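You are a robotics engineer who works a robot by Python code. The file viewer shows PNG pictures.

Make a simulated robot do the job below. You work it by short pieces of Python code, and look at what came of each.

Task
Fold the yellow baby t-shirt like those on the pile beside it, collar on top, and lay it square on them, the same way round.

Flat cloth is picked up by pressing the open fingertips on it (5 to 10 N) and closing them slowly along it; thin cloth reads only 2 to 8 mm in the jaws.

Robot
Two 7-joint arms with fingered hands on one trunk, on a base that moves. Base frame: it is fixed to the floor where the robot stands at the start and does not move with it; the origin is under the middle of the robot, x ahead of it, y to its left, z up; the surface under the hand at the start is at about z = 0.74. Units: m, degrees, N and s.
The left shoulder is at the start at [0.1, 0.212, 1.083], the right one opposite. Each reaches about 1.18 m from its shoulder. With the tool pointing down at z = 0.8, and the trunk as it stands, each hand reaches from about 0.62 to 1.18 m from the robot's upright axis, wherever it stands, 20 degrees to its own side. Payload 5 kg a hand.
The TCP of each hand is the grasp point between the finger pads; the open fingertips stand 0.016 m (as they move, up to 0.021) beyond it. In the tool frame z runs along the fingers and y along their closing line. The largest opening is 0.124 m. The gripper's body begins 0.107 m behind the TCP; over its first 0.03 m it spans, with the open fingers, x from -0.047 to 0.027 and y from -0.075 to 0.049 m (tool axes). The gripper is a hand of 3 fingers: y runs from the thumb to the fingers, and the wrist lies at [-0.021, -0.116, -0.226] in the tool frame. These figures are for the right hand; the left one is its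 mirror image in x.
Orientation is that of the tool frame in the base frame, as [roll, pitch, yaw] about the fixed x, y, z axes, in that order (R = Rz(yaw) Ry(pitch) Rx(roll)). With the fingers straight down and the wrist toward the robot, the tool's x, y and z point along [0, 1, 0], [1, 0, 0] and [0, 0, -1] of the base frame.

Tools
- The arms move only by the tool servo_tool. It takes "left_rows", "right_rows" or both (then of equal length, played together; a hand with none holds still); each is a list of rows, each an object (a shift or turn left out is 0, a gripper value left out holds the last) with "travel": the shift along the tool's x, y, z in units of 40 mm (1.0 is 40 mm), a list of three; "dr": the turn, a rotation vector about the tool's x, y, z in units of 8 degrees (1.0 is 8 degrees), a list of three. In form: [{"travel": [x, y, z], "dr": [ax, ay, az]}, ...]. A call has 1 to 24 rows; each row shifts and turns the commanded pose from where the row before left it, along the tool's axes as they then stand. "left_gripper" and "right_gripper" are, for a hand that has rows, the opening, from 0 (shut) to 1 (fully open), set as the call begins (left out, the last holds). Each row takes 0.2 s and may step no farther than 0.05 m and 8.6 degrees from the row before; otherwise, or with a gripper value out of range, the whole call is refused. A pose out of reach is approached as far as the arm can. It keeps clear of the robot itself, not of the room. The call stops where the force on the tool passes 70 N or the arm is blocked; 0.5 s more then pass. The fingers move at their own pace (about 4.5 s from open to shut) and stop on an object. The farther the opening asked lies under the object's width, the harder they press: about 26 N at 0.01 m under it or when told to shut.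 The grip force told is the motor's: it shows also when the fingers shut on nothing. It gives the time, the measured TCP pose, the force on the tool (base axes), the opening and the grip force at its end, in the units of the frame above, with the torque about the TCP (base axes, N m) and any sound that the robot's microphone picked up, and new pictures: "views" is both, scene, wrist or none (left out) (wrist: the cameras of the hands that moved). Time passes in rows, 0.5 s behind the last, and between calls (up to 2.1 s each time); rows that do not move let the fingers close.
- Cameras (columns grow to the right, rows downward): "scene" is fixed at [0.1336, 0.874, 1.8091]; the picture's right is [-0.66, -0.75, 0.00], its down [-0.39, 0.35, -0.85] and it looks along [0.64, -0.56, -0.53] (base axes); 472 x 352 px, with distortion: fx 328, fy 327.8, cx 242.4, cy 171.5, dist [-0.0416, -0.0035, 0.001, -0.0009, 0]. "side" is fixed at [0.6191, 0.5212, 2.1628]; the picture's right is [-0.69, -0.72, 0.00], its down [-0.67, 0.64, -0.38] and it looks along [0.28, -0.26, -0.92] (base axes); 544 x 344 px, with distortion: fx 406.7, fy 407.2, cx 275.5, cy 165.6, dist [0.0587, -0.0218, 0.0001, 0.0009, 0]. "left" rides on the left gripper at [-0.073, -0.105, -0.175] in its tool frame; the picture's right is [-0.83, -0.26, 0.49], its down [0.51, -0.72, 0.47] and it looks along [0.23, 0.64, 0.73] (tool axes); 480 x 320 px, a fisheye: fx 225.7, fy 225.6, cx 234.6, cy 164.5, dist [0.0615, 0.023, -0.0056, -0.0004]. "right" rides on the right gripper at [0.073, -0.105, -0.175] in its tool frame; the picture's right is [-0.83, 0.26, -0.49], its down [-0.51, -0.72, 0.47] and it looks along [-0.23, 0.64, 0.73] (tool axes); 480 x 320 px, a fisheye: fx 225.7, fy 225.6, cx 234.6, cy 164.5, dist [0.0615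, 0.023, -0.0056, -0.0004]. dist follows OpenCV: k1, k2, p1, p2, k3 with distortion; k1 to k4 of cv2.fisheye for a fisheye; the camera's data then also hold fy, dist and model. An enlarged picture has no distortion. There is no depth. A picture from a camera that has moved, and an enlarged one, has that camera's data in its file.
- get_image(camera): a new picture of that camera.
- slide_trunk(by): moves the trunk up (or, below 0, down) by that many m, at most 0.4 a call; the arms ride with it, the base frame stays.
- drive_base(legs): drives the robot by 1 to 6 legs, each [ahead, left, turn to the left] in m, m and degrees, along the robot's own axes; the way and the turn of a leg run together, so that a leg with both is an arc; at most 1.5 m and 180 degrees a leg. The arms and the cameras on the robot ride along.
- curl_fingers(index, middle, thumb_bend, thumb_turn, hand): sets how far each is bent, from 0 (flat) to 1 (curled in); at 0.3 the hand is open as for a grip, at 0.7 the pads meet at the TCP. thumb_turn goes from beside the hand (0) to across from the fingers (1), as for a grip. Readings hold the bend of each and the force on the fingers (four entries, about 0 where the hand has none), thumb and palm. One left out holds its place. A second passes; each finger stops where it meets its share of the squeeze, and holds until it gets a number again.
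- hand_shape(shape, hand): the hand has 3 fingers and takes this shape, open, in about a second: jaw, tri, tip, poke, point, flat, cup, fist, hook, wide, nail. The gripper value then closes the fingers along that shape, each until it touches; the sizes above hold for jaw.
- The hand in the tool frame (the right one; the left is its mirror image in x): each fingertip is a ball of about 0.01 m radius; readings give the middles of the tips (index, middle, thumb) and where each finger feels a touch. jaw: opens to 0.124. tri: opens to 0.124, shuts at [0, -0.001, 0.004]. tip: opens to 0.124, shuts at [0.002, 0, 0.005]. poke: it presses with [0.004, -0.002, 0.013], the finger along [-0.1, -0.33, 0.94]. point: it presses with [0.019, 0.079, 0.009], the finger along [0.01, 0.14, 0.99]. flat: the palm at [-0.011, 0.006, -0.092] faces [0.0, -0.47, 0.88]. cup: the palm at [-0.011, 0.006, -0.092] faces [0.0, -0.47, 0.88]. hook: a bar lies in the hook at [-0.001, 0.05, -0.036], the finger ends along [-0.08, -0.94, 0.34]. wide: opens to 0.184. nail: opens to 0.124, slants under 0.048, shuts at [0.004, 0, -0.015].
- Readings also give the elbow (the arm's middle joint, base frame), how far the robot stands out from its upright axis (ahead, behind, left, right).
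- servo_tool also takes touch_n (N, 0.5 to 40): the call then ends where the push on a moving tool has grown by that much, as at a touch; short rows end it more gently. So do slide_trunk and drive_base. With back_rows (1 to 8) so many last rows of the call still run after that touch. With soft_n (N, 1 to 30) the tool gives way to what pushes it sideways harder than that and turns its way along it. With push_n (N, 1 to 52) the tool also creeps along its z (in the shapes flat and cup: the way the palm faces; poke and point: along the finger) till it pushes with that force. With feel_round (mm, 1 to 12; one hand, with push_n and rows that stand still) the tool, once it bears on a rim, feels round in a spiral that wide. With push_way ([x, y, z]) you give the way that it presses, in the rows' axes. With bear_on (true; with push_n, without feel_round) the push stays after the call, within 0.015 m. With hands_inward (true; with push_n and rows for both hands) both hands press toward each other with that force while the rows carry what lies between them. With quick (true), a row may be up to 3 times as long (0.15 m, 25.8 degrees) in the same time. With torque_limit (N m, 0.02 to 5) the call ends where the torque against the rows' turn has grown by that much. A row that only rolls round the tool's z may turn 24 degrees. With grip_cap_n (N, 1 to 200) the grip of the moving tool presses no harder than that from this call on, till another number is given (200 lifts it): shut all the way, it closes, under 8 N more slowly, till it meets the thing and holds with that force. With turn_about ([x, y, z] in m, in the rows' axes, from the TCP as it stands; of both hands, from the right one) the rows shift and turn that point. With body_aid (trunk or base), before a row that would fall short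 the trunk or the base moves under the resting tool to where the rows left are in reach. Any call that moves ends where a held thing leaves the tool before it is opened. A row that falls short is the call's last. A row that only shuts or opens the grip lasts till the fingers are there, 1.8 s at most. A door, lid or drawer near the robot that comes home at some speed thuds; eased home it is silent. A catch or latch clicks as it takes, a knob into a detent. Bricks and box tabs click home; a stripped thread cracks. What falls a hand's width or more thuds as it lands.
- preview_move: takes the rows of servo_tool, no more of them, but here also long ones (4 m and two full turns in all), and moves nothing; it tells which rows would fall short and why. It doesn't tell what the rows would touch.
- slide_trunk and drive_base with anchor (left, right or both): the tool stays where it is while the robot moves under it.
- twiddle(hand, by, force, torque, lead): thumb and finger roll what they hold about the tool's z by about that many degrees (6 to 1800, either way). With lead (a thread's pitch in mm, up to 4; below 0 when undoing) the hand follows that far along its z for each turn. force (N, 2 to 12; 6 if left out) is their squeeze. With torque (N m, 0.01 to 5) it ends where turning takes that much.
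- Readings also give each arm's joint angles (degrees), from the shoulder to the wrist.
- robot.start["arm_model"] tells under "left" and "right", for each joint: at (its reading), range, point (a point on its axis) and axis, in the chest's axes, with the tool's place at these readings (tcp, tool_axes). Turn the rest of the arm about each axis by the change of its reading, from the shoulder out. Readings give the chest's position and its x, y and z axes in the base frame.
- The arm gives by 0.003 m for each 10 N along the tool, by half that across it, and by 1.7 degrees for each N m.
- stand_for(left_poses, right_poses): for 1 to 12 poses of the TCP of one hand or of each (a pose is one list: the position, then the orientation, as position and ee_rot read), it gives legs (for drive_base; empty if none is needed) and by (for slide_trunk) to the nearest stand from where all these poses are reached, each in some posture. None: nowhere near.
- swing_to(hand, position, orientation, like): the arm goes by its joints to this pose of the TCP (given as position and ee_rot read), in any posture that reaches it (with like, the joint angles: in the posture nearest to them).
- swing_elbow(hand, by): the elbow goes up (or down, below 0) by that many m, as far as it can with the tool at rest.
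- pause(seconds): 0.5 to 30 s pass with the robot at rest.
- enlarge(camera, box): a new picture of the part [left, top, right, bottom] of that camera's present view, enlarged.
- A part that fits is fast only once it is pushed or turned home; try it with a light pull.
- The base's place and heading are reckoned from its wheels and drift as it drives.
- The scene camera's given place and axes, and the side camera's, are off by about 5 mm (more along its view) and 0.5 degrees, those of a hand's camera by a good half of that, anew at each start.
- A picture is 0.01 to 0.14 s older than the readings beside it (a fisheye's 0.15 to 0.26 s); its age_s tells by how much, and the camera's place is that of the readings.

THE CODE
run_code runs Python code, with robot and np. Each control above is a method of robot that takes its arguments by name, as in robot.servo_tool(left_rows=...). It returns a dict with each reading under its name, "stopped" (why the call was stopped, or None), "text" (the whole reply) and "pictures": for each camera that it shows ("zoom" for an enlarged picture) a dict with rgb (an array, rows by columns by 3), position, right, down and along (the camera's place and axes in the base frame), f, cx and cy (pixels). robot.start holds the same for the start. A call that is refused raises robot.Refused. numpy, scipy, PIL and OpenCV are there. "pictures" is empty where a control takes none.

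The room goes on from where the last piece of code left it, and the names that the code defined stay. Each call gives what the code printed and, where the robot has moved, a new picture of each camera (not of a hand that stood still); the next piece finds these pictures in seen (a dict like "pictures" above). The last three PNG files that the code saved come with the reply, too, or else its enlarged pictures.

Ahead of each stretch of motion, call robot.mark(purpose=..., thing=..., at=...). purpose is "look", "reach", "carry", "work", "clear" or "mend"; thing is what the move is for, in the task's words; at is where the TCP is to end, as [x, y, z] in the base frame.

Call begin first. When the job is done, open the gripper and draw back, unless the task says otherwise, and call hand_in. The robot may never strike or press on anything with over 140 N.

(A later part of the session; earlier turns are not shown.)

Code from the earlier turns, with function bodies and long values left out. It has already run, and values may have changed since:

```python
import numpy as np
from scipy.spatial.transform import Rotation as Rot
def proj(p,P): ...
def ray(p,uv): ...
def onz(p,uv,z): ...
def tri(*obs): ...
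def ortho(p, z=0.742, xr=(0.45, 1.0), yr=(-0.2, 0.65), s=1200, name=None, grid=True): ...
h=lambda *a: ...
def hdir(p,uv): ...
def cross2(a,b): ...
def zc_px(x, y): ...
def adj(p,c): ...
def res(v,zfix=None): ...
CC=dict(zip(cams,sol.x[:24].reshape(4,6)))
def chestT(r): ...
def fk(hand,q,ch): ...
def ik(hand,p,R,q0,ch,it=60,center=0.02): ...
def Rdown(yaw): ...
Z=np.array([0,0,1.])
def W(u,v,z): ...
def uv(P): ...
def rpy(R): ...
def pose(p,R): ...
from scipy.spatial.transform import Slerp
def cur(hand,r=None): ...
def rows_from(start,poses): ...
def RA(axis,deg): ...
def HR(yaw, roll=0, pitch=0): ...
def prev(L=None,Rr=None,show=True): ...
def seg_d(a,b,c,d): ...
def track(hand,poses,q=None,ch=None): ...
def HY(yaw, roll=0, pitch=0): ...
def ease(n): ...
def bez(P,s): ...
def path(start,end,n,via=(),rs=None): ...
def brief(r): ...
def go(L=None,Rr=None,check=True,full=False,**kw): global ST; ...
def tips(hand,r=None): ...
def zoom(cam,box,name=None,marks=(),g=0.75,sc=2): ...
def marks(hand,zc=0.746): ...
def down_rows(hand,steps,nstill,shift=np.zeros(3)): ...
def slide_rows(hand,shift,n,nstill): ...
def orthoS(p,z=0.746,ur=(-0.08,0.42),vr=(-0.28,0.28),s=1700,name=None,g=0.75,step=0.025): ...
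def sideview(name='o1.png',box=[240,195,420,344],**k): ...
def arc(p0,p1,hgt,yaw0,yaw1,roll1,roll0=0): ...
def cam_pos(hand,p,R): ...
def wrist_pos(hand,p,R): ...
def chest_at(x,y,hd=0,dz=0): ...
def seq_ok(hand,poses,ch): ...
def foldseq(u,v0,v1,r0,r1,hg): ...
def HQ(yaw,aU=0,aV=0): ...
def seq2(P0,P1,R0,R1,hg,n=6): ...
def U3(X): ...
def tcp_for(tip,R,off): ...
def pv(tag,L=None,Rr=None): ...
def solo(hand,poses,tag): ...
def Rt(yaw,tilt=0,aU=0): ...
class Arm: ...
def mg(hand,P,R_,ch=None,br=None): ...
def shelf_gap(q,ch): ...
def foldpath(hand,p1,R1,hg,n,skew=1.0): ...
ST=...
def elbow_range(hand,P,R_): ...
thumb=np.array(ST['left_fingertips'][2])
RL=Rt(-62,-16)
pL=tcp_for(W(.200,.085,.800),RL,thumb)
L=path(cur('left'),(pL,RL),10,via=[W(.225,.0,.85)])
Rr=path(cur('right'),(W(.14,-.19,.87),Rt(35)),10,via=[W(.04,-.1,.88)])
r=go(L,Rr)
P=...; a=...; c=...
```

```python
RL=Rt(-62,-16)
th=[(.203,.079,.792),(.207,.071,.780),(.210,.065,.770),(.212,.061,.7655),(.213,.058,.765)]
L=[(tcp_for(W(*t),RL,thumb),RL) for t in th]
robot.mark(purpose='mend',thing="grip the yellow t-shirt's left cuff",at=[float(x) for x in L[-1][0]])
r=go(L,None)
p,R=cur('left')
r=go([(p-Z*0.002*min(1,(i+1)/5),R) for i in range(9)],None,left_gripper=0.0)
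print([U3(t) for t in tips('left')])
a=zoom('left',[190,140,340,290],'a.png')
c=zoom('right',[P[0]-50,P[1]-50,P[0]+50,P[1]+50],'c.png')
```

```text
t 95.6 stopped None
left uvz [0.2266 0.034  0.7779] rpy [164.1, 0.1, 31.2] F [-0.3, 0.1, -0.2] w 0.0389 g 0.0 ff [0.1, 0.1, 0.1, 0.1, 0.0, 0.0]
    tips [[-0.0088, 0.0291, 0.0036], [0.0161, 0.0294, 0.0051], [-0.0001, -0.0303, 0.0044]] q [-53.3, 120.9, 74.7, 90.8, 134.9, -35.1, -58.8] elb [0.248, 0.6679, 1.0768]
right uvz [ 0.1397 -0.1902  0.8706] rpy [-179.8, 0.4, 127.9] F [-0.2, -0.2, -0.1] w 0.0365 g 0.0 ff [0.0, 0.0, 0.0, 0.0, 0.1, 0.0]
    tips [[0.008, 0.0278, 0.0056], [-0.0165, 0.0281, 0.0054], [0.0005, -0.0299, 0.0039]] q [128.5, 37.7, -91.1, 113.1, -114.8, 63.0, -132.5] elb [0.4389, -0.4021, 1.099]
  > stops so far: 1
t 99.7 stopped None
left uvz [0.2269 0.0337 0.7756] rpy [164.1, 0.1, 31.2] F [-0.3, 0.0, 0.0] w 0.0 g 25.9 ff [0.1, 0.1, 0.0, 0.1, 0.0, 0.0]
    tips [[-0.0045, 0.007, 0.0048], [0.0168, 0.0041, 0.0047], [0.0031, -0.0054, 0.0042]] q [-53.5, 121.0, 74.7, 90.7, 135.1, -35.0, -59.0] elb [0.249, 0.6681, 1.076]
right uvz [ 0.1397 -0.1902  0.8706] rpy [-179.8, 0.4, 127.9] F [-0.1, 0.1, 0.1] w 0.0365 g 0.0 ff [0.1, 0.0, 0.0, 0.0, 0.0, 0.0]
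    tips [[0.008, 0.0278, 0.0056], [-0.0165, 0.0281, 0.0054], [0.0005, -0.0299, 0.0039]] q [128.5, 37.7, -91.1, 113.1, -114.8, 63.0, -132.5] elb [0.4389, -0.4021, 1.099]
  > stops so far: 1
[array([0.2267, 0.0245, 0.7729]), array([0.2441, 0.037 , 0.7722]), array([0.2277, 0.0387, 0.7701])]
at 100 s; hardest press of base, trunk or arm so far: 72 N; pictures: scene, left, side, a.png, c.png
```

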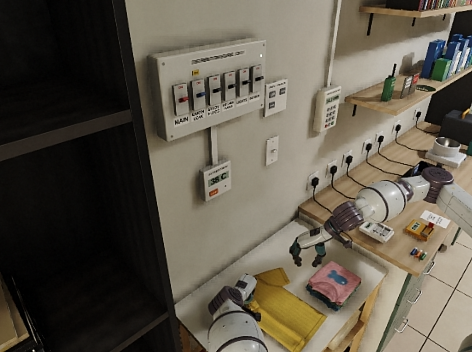

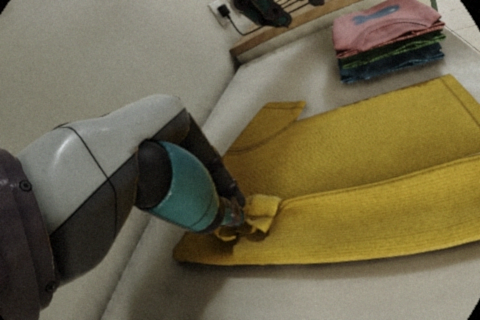

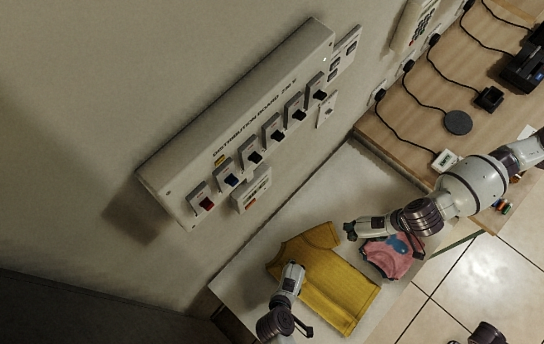

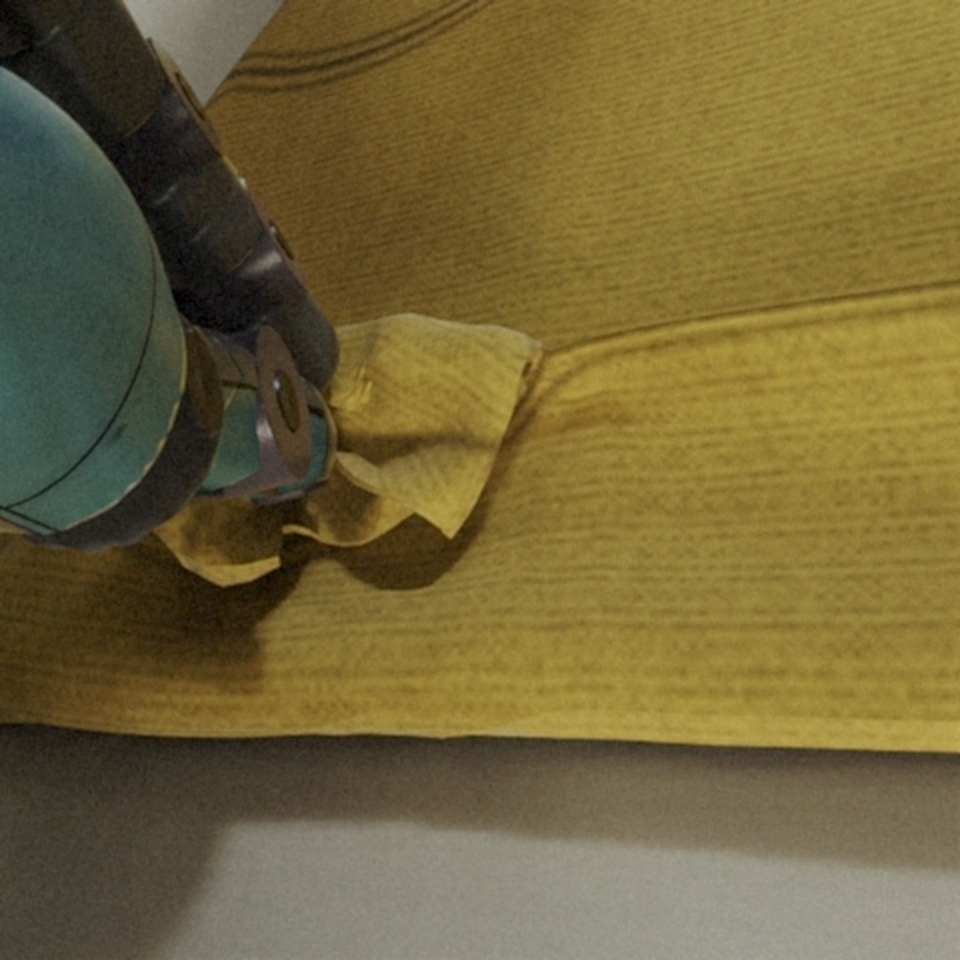

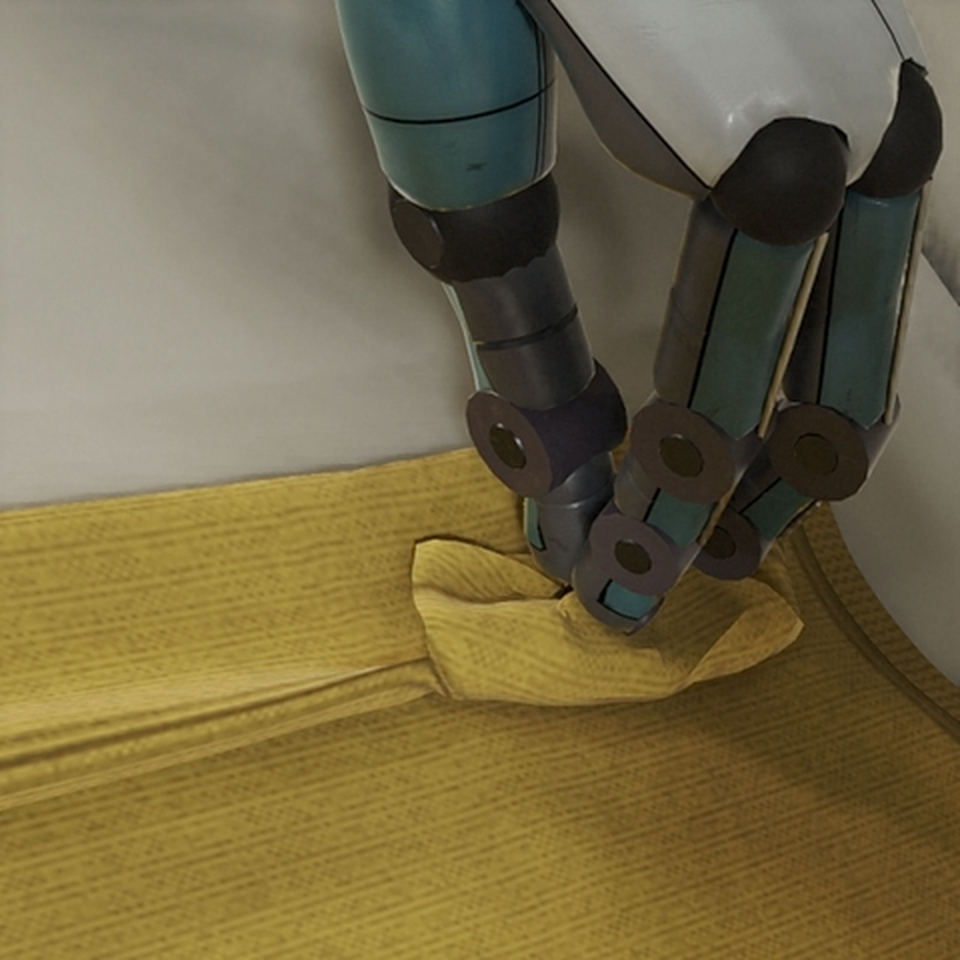

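```python
end=(W(.236,-.020,.783),Rt(-60,0,32))
L=path(cur('left'),end,10,via=[W(.228,.03,.808),W(.234,-.01,.808)])
robot.mark(purpose='mend',thing="turn the yellow t-shirt's left sleeve end over",at=[float(x) for x in end[0]])
r=go(L,None)
if r:
    a=zoom('left',[180,130,360,310],'a.png')
    c=zoom('right',[P[0]-50,P[1]-40,P[0]+60,P[1]+70],'c.png')
    b=adj(zoom('side',[258,230,330,300],'b.png'),CC['side'])
```

```text
t 102.5 stopped None
left uvz [ 0.2366 -0.0201  0.7828] rpy [-151.8, -15.5, 29.0] F [-0.1, -0.2, 0.1] w 0.0 g 26.2 ff [0.0, 0.0, 0.1, 0.1, 0.0, 0.1]
    tips [[-0.0045, 0.007, 0.0048], [0.0172, 0.0038, 0.0059], [0.0031, -0.0054, 0.0042]] q [-34.2, 145.7, 54.8, 92.2, 91.2, -54.6, -8.6] elb [0.3768, 0.5291, 1.2011]
right uvz [ 0.1399 -0.1901  0.8706] rpy [-179.8, 0.4, 127.9] F [0.2, 0.0, 0.1] w 0.0365 g 0.1 ff [0.0, 0.0, 0.0, 0.0, 0.1, 0.0]
    tips [[0.008, 0.0278, 0.0056], [-0.0165, 0.0281, 0.0054], [0.0005, -0.0299, 0.0039]] q [128.6, 37.7, -91.1, 113.1, -114.6, 63.1, -132.5] elb [0.4389, -0.4021, 1.099]
  > stops so far: 1
at 103 s; hardest press of base, trunk or arm so far: 72 N; pictures: scene, left, side, a.png, c.png, b.png
```

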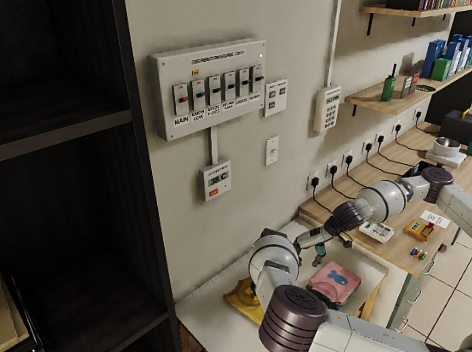

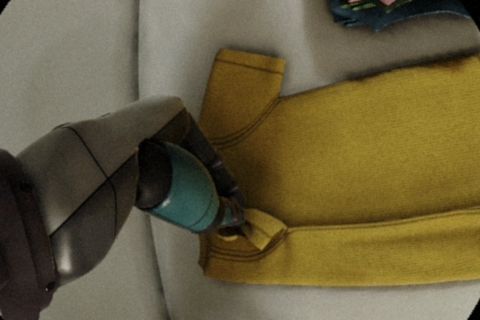

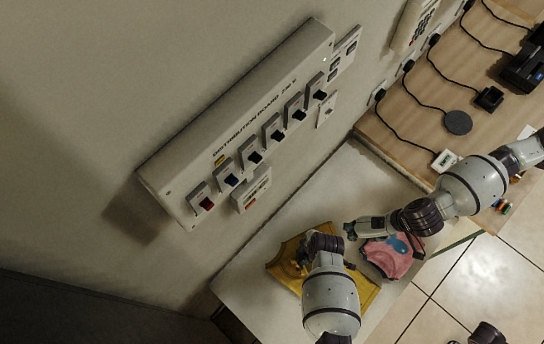

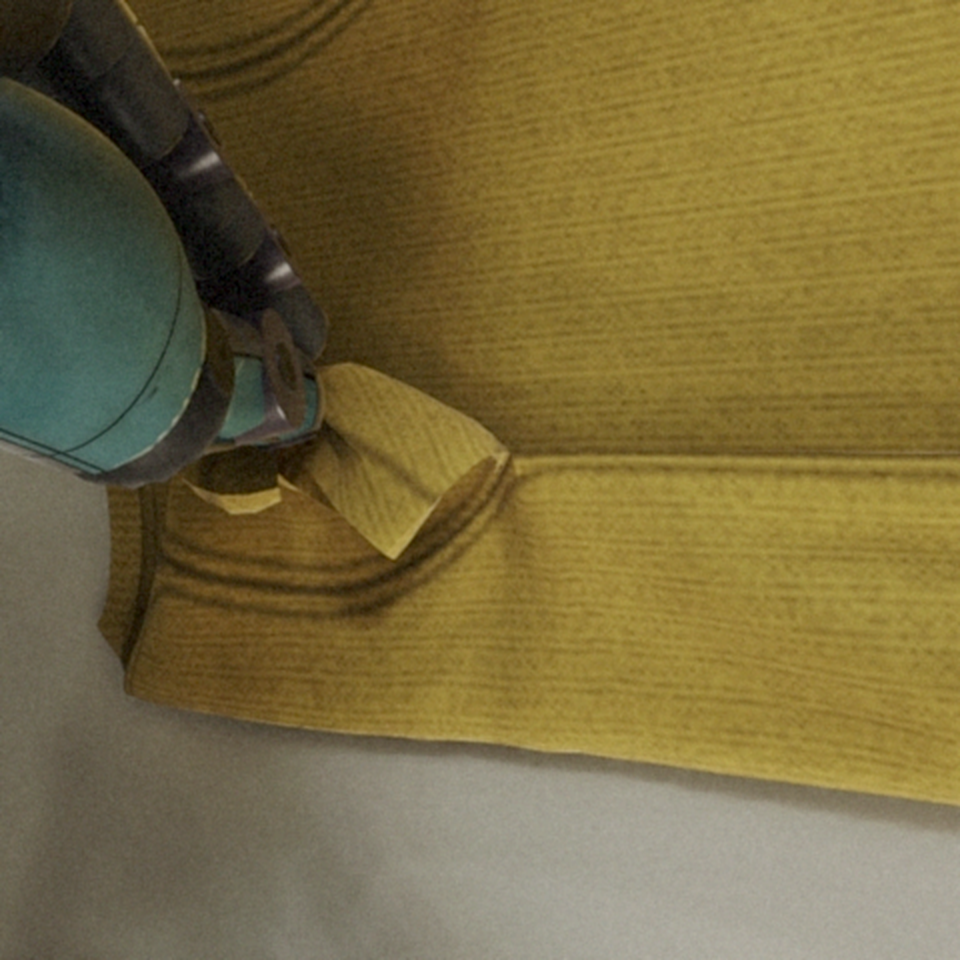

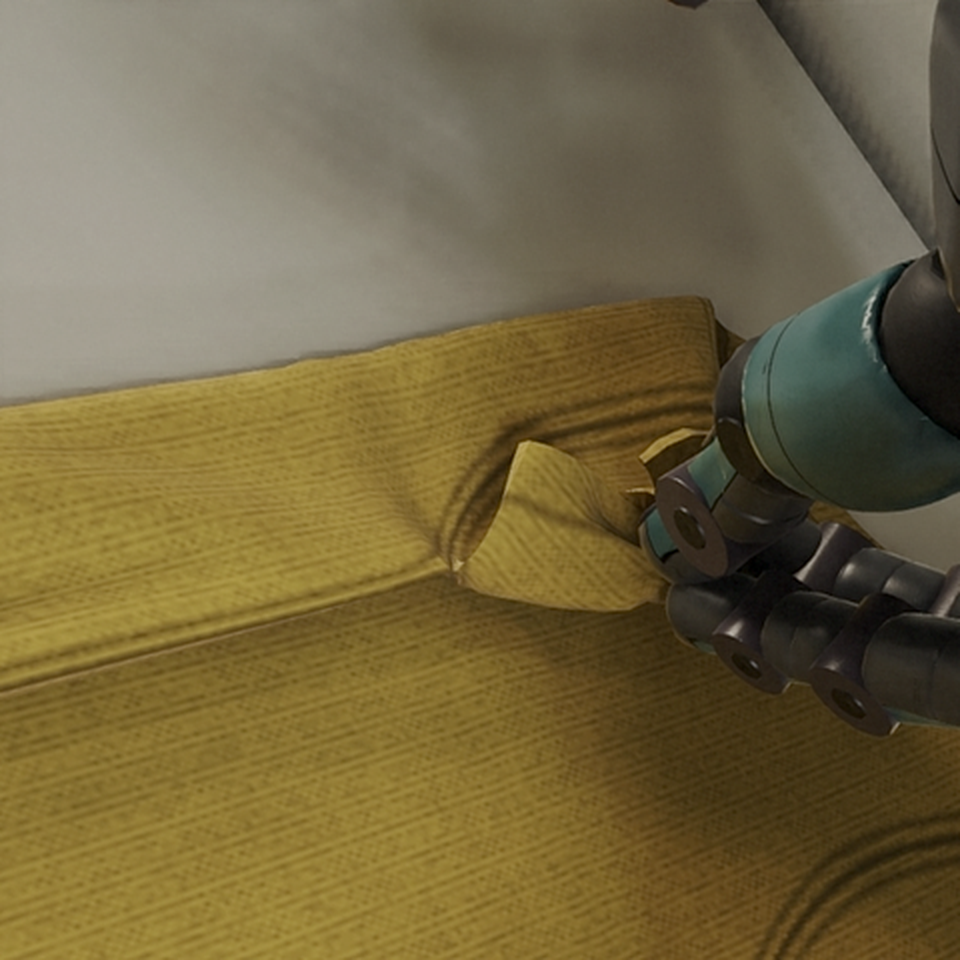

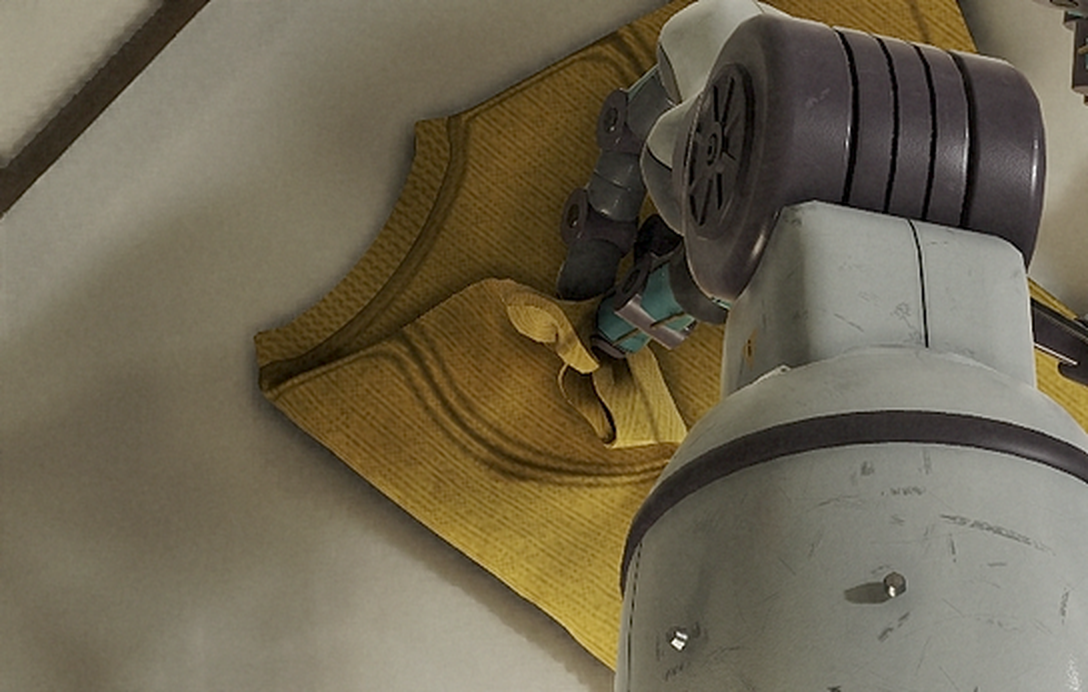

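```python
end=(W(.232,-.046,.775),Rt(-64,0,22))
L=path(cur('left'),end,6)
r=go(L,None)
if r:
    a=zoom('left',[180,130,360,310],'a.png')
    c=zoom('right',[P[0]-50,P[1]-40,P[0]+60,P[1]+70],'c.png')
    b=adj(zoom('side',[258,230,330,300],'b.png'),CC['side'])
```

```text
t 104.2 stopped None
left uvz [ 0.2316 -0.0463  0.7745] rpy [-159.7, -9.6, 27.4] F [-0.4, -0.1, 0.0] w 0.0 g 26.2 ff [0.1, 0.1, 0.0, 0.1, 0.0, 0.1]
    tips [[-0.0086, 0.006, 0.0049], [0.0172, 0.0038, 0.0059], [0.0006, -0.0047, 0.0041]] q [-40.2, 142.0, 62.8, 91.3, 95.9, -52.6, -16.1] elb [0.3689, 0.552, 1.1609]
right uvz [ 0.1398 -0.1903  0.8706] rpy [-179.8, 0.4, 127.9] F [0.1, 0.0, -0.1] w 0.0365 g 0.0 ff [0.0, 0.1, 0.0, 0.0, 0.0, 0.0]
    tips [[0.008, 0.0278, 0.0056], [-0.0165, 0.0281, 0.0054], [0.0005, -0.0299, 0.0039]] q [128.5, 37.7, -91.1, 113.1, -114.8, 63.0, -132.5] elb [0.4389, -0.4021, 1.099]
  > stops so far: 1
at 104 s; hardest press of base, trunk or arm so far: 72 N; pictures: scene, left, side, a.png, c.png, b.png
```

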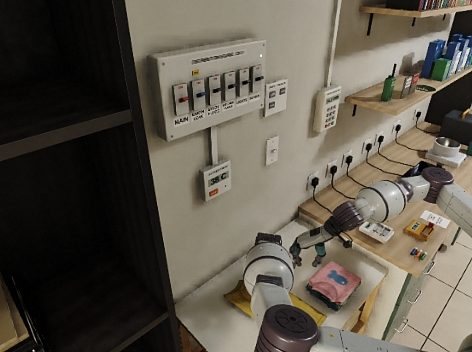

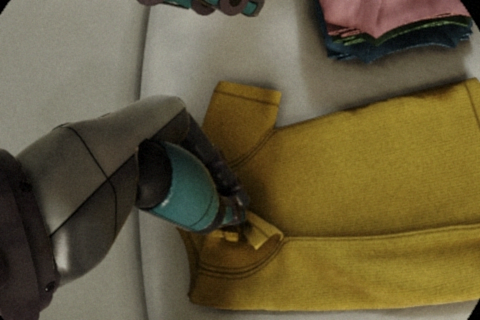

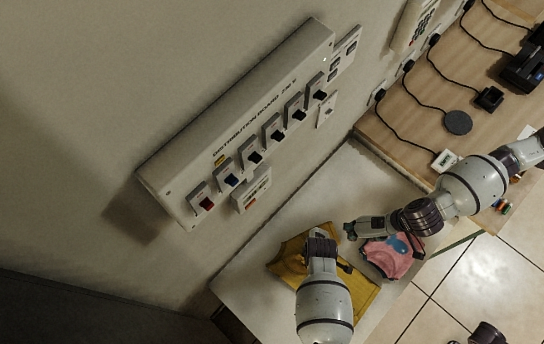

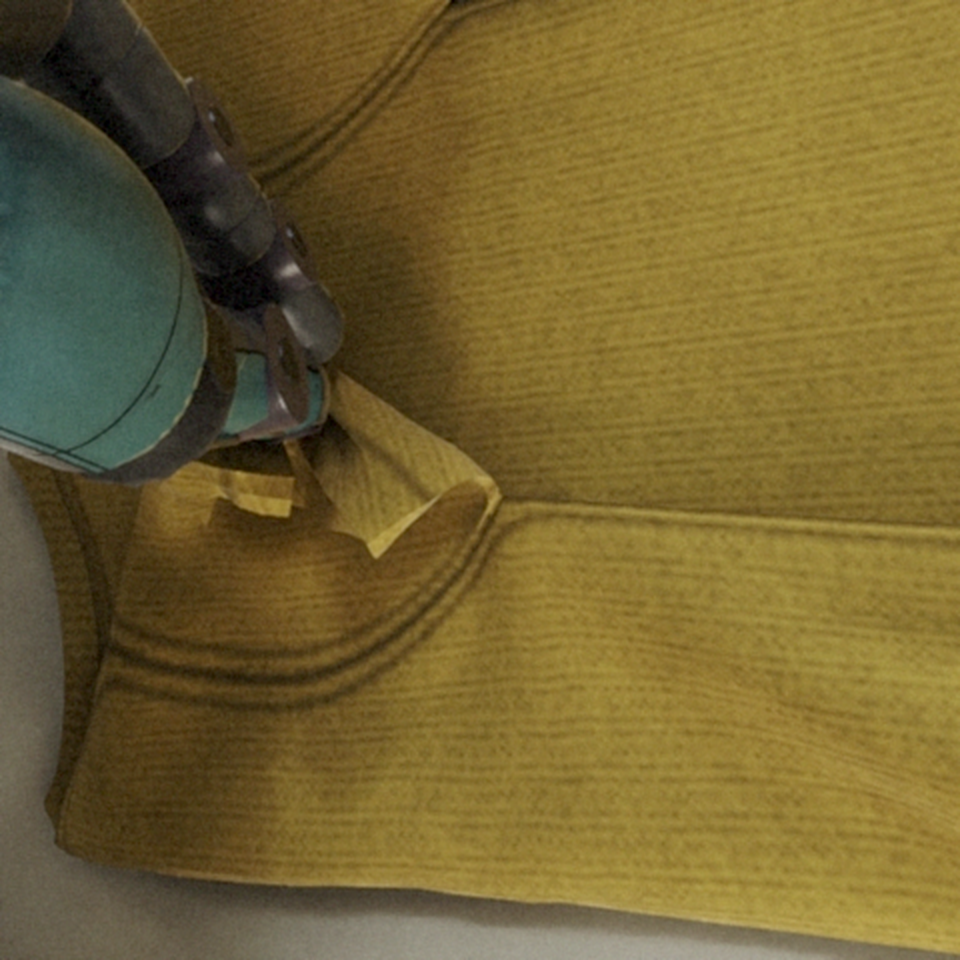

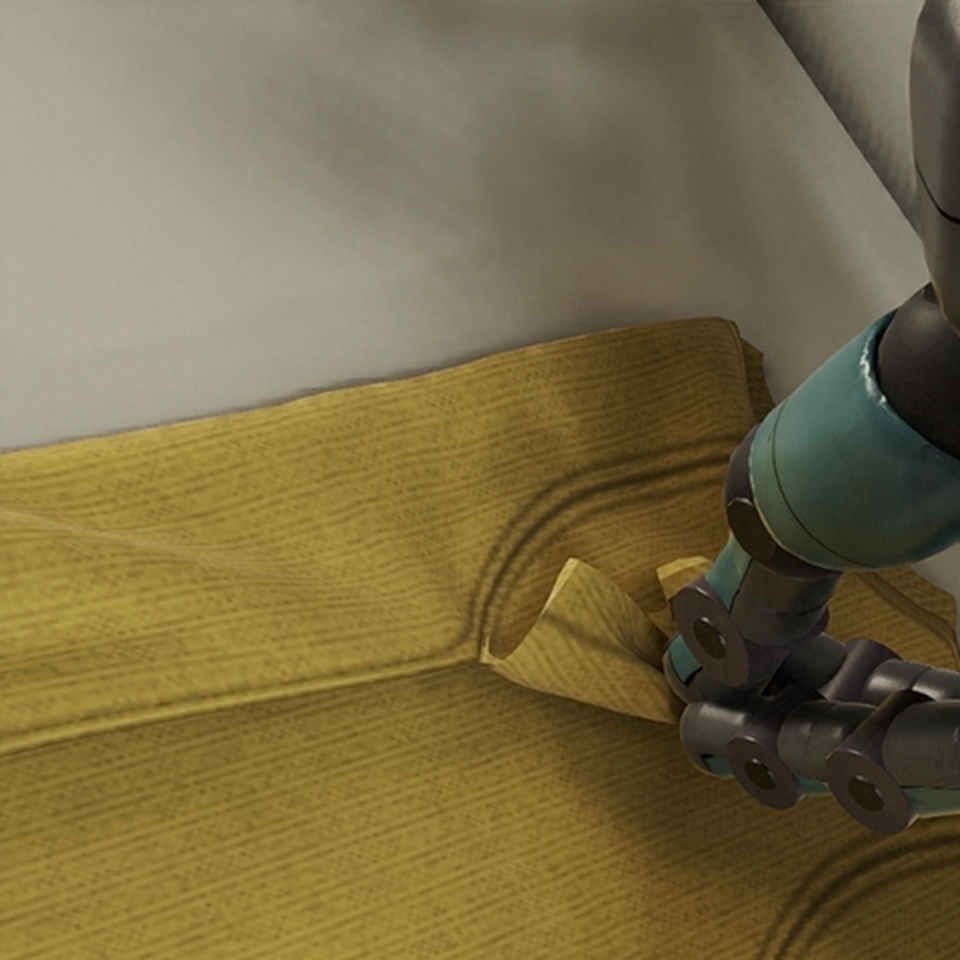

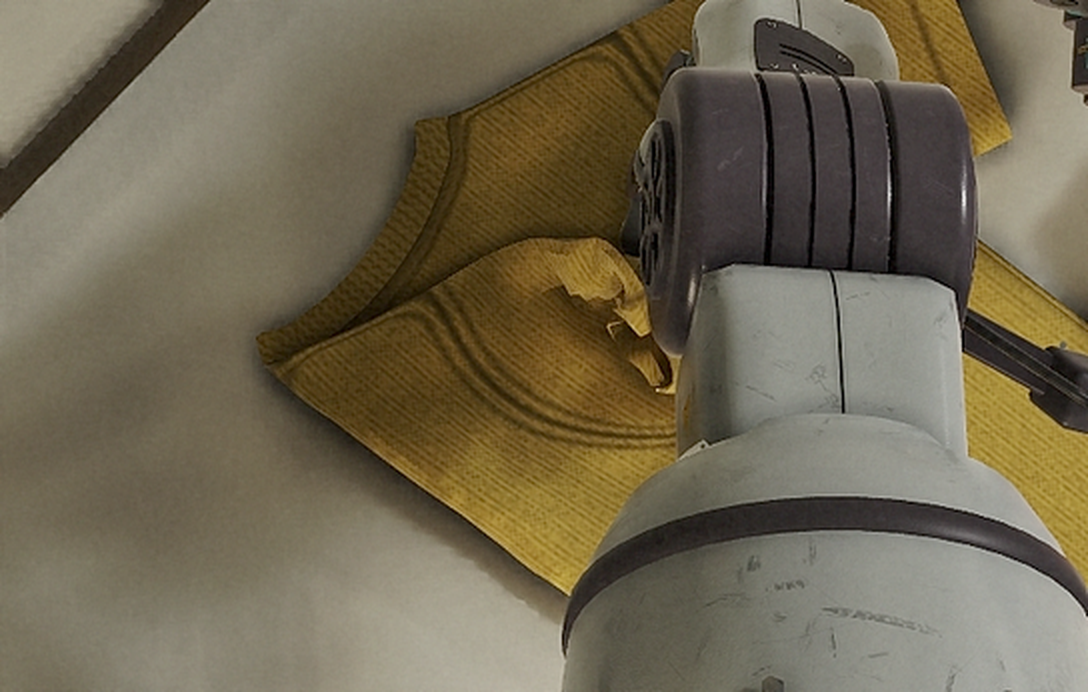

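```python
r=go(path(cur('left'),(W(.232,-.031,.771),Rt(-64,0,18)),5),None)
b=adj(zoom('side',[258,230,330,300],'b.png'),CC['side'])
pts_=[(.233,-.033,.771,17),(.234,-.037,.7705,14),(.235,-.044,.770,10),(.236,-.053,.769,6),(.237,-.064,.768,2),(.238,-.076,.768,-1),(.238,-.088,.768,-3),(.238,-.099,.769,-4),(.238,-.107,.776,-4),(.237,-.108,.792,-3),(.234,-.10,.81,-2),(.23,-.085,.825,0)]
L=[(W(u,v,z),Rt(-64,0,aU)) for u,v,z,aU in pts_]
robot.mark(purpose='clear',thing="let go of the yellow t-shirt's left cuff and brush it down",at=[float(x) for x in L[-1][0]])
r=go(L,None,left_gripper=0.31)
if r:
    a=zoom('left',[200,200,340,320],'a.png')
    c=zoom('right',[P[0]-50,P[1]-30,P[0]+70,P[1]+90],'c.png')
```

```text
t 105.5 stopped None
left uvz [ 0.2315 -0.0311  0.771 ] rpy [-164.2, -7.6, 28.1] F [-0.2, -0.4, 0.2] w 0.0 g 25.6 ff [0.0, 0.0, 0.0, 0.0, 0.0, 0.1]
    tips [[-0.0086, 0.006, 0.0049], [0.0172, 0.0038, 0.0059], [0.0006, -0.0047, 0.0041]] q [-41.7, 138.5, 64.4, 91.3, 99.0, -50.0, -20.4] elb [0.3529, 0.575, 1.1481]
right uvz [ 0.1398 -0.1902  0.8705] rpy [-179.8, 0.4, 127.9] F [-0.2, 0.3, -0.1] w 0.0365 g 0.2 ff [0.0, 0.0, 0.0, 0.1, 0.0, 0.0]
    tips [[0.008, 0.0278, 0.0056], [-0.0165, 0.0281, 0.0054], [0.0005, -0.0299, 0.0039]] q [128.5, 37.7, -91.1, 113.1, -114.8, 62.9, -132.5] elb [0.4389, -0.4021, 1.099]
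  > stops so far: 1
t 108.4 stopped None
left uvz [ 0.2301 -0.0847  0.8253] rpy [-179.9, 0.0, 28.8] F [-0.2, -0.1, -0.1] w 0.0397 g 0.1 ff [0.0, 0.0, 0.0, 0.0, 0.0, 0.0]
    tips [[-0.0082, 0.0286, 0.0055], [0.015, 0.0293, 0.0041], [0.0001, -0.0307, 0.0028]] q [-44.7, 135.0, 73.1, 91.8, 112.3, -45.2, -27.3] elb [0.337, 0.5949, 1.1287]
right uvz [ 0.1398 -0.1902  0.8706] rpy [-179.8, 0.4, 127.9] F [0.0, 0.1, 0.1] w 0.0365 g 0.1 ff [0.0, 0.1, 0.0, 0.1, 0.0, 0.1]
    tips [[0.008, 0.0278, 0.0056], [-0.0165, 0.0281, 0.0054], [0.0005, -0.0299, 0.0039]] q [128.7, 37.7, -91.0, 113.1, -114.6, 63.1, -132.6] elb [0.439, -0.4021, 1.0981]
  > stops so far: 1
at 108 s; hardest press of base, trunk or arm so far: 72 N; pictures: scene, left, side, b.png, a.png, c.png
```

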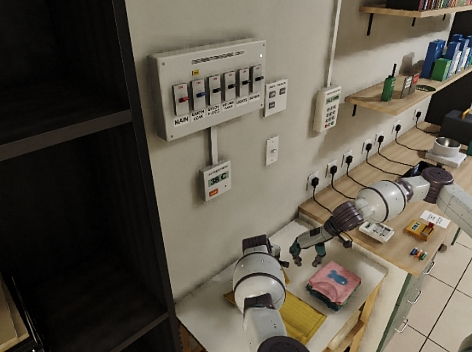

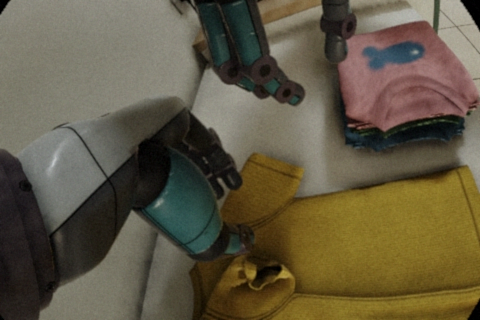

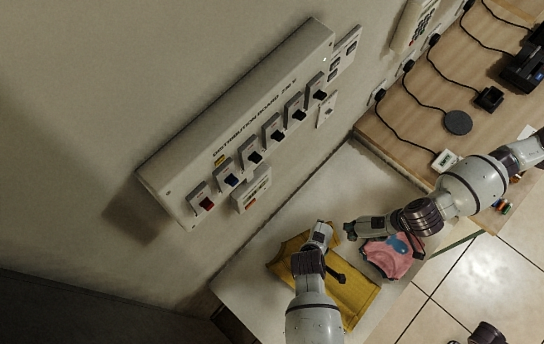

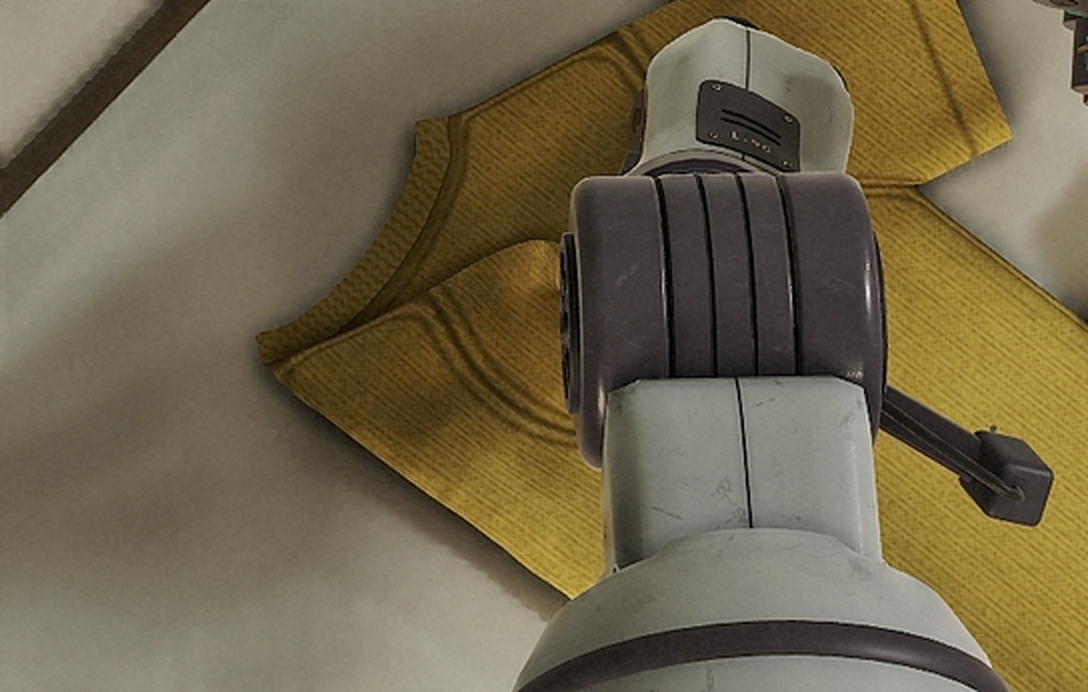

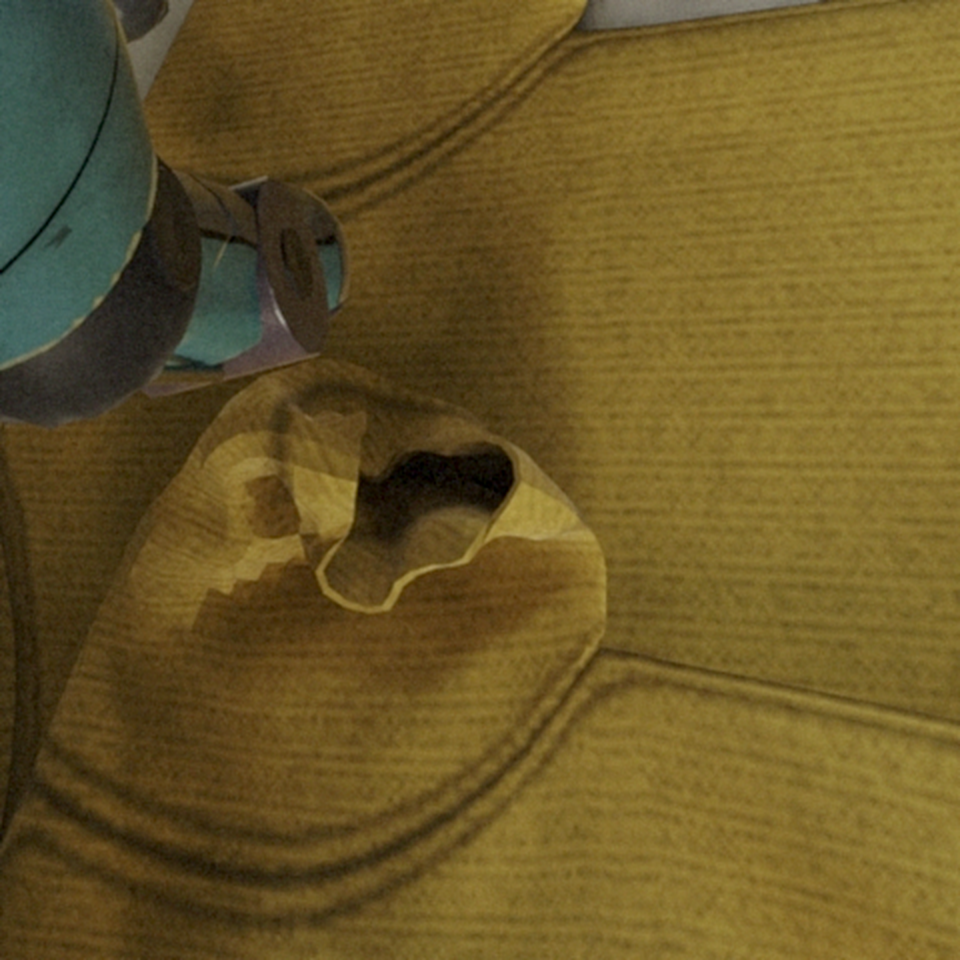

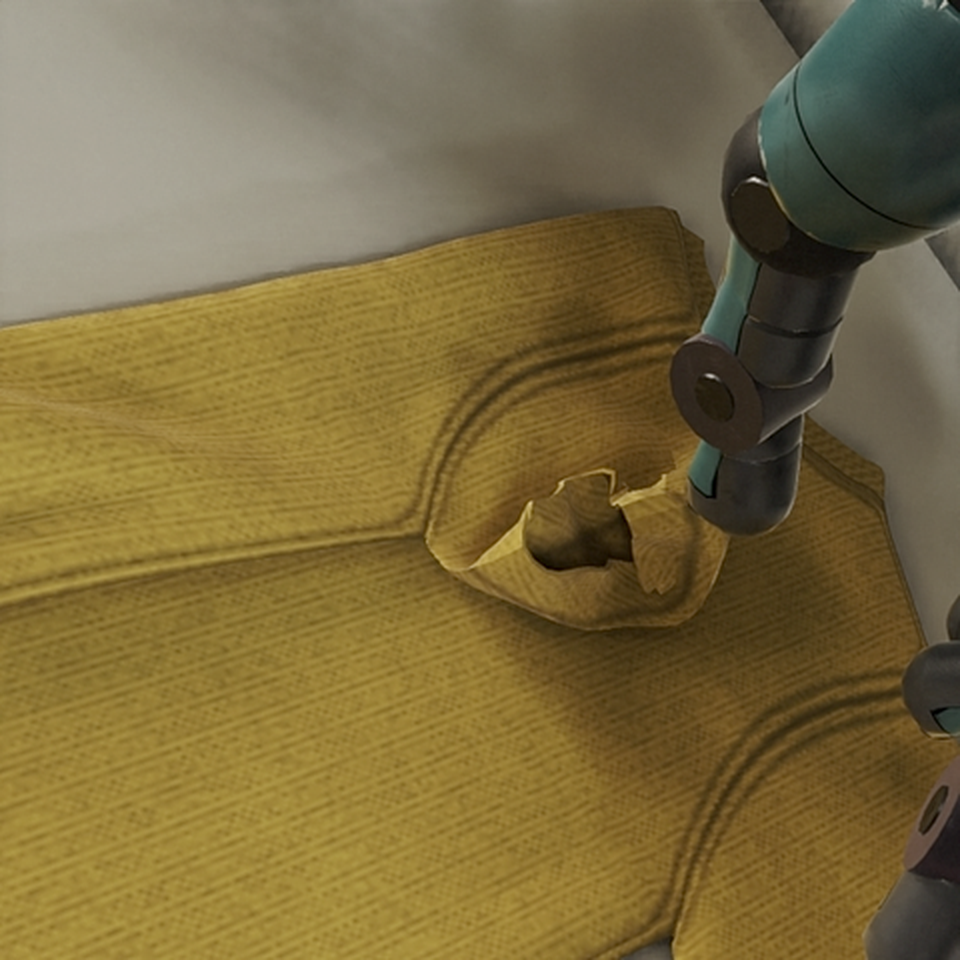

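```python
for n,ob in {'outer':[(a,(380,610)),(c,(607,471))],'near':[(a,(515,480)),(c,(528,503))],'inner':[(a,(412,453)),(c,(560,570))],'pit':[(a,(602,650)),(c,(428,537))],'tip':[(a,(360,415)),(c,(660,592))]}.items():
    X,e=tri(*[(p,h(*q)) for p,q in ob]);print(n,U3(X),e)
for z in(.752,):print(U3(onz(c,h(680,626),z)),U3(onz(c,h(728,540),z)))
```

```text
outer [ 0.2237 -0.0176  0.7723] [0.0058, 0.0058]
near [ 0.1897 -0.0357  0.7932] [0.0013, 0.0013]
inner [ 0.2137 -0.0379  0.7641] [0.0037, 0.0037]
pit [ 0.1885 -0.0148  0.7535] [0.002, 0.002]
tip [ 0.2321 -0.0463  0.7596] [0.0019, 0.0019]
[ 0.2399 -0.0532  0.752 ] [ 0.2679 -0.0336  0.752 ]
at 108 s; hardest press of base, trunk or arm so far: 72 N; pictures: none, as the robot has not moved
```

```python
RL=Rt(-72,0,8);off=[.0035,.029,.005]
f=[(.228,-.085,.822),(.224,-.05,.82),(.220,-.015,.808),(.217,.003,.79),(.216,.006,.774),(.216,.002,.766),(.216,-.008,.7645),(.216,-.021,.7645),(.216,-.035,.764),(.215,-.049,.763),(.214,-.062,.762),(.213,-.074,.762),(.21,-.082,.770)]
sl=Slerp([0,1],Rot.from_matrix([cur('left')[1],RL]))
L=[(tcp_for(W(*t),sl(min(1,(i+1)/4)).as_matrix(),off),sl(min(1,(i+1)/4)).as_matrix()) for i,t in enumerate(f)]
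L+=path(L[-1],(W(.06,.03,.81),Rt(-55)),10,via=[W(.2,-.06,.83),W(.1,.02,.83)])
robot.mark(purpose='work',thing="brush the yellow t-shirt's left cuff flat",at=[float(x) for x in L[11][0]])
r=go(L,None)
if r:
    c=zoom('right',[P[0]-50,P[1]-30,P[0]+70,P[1]+90],'c.png')
    sideview()
```

```text
t 113.3 stopped None
left uvz [0.06   0.0296 0.8095] rpy [-179.9, -0.1, 38.2] F [-0.2, -0.3, -0.3] w 0.0397 g 0.0 ff [0.0, 0.0, 0.0, 0.0, 0.0, 0.1]
    tips [[-0.0082, 0.0286, 0.0055], [0.015, 0.0293, 0.0041], [0.0001, -0.0307, 0.0028]] q [-38.1, 109.7, 65.7, 119.8, 95.6, -42.5, -10.0] elb [0.1591, 0.7099, 1.1188]
right uvz [ 0.14   -0.1903  0.8705] rpy [-179.8, 0.4, 127.9] F [0.0, -0.2, -0.1] w 0.0365 g 0.0 ff [0.0, 0.0, 0.0, 0.0, 0.0, 0.0]
    tips [[0.008, 0.0278, 0.0056], [-0.0165, 0.0281, 0.0054], [0.0005, -0.0299, 0.0039]] q [128.7, 37.7, -91.0, 113.1, -114.6, 63.1, -132.6] elb [0.439, -0.4021, 1.0981]
  > stops so far: 1
at 113 s; hardest press of base, trunk or arm so far: 72 N; pictures: scene, left, side, c.png, o1.png
```

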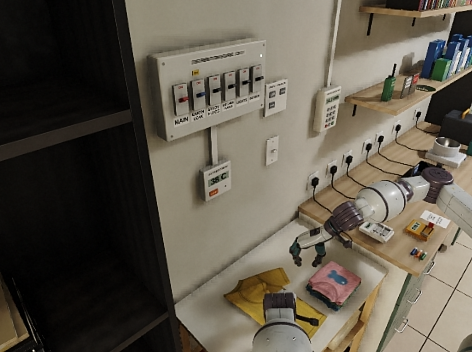

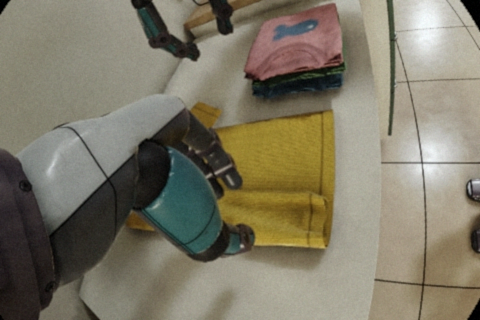

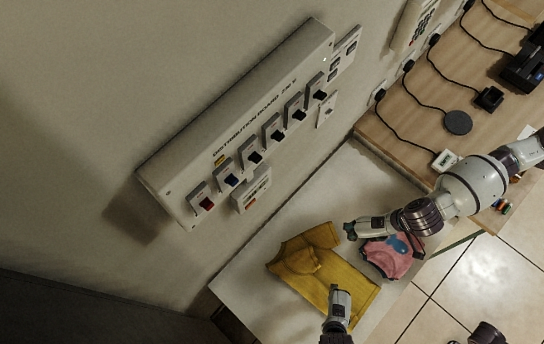

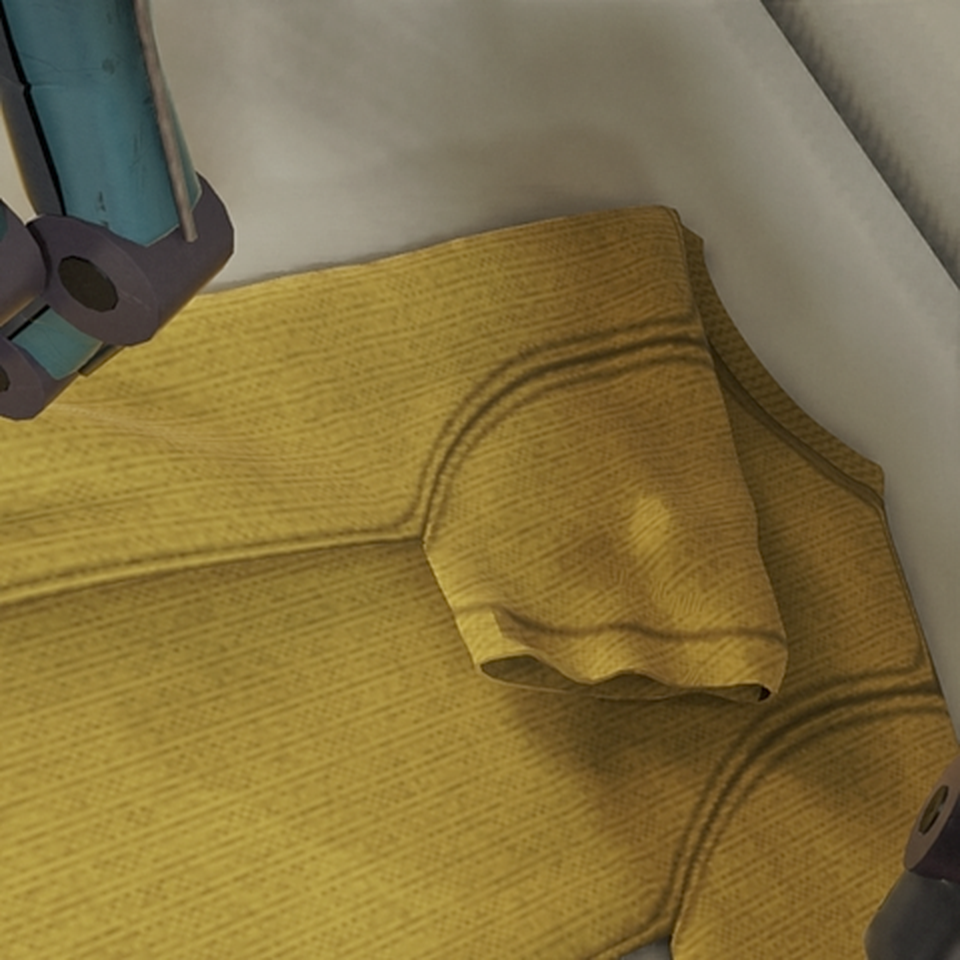

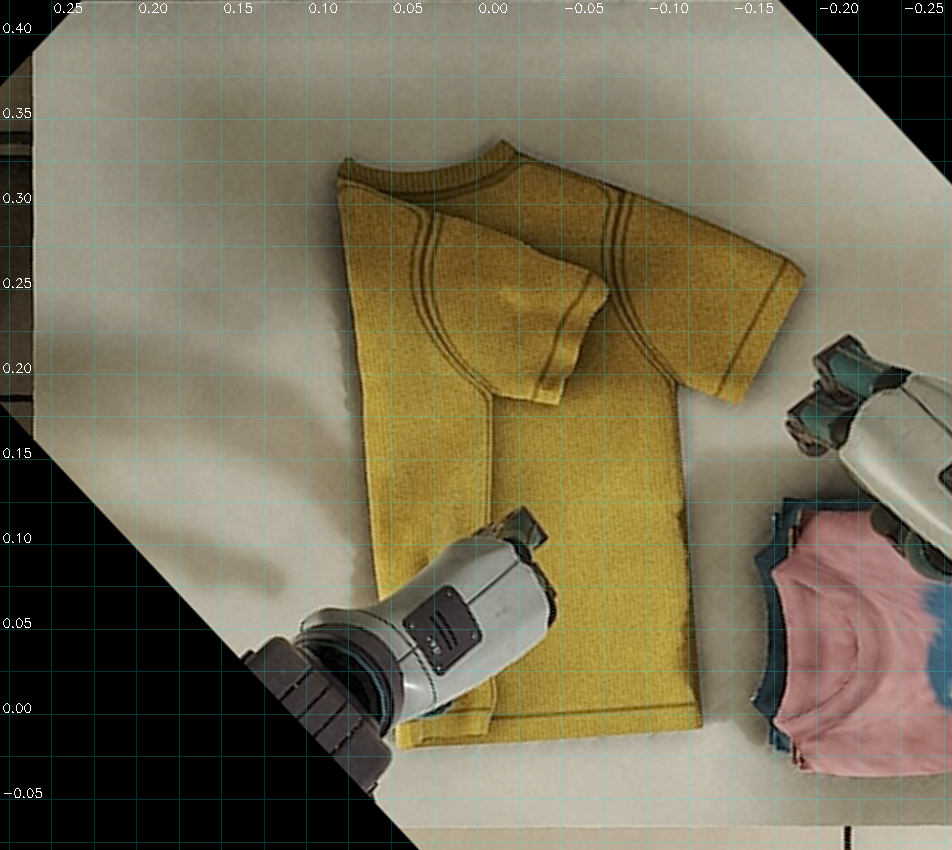

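```python
import inspect
sideview()
```

```text
at 113 s; hardest press of base, trunk or arm so far: 72 N; pictures: o1.png
```

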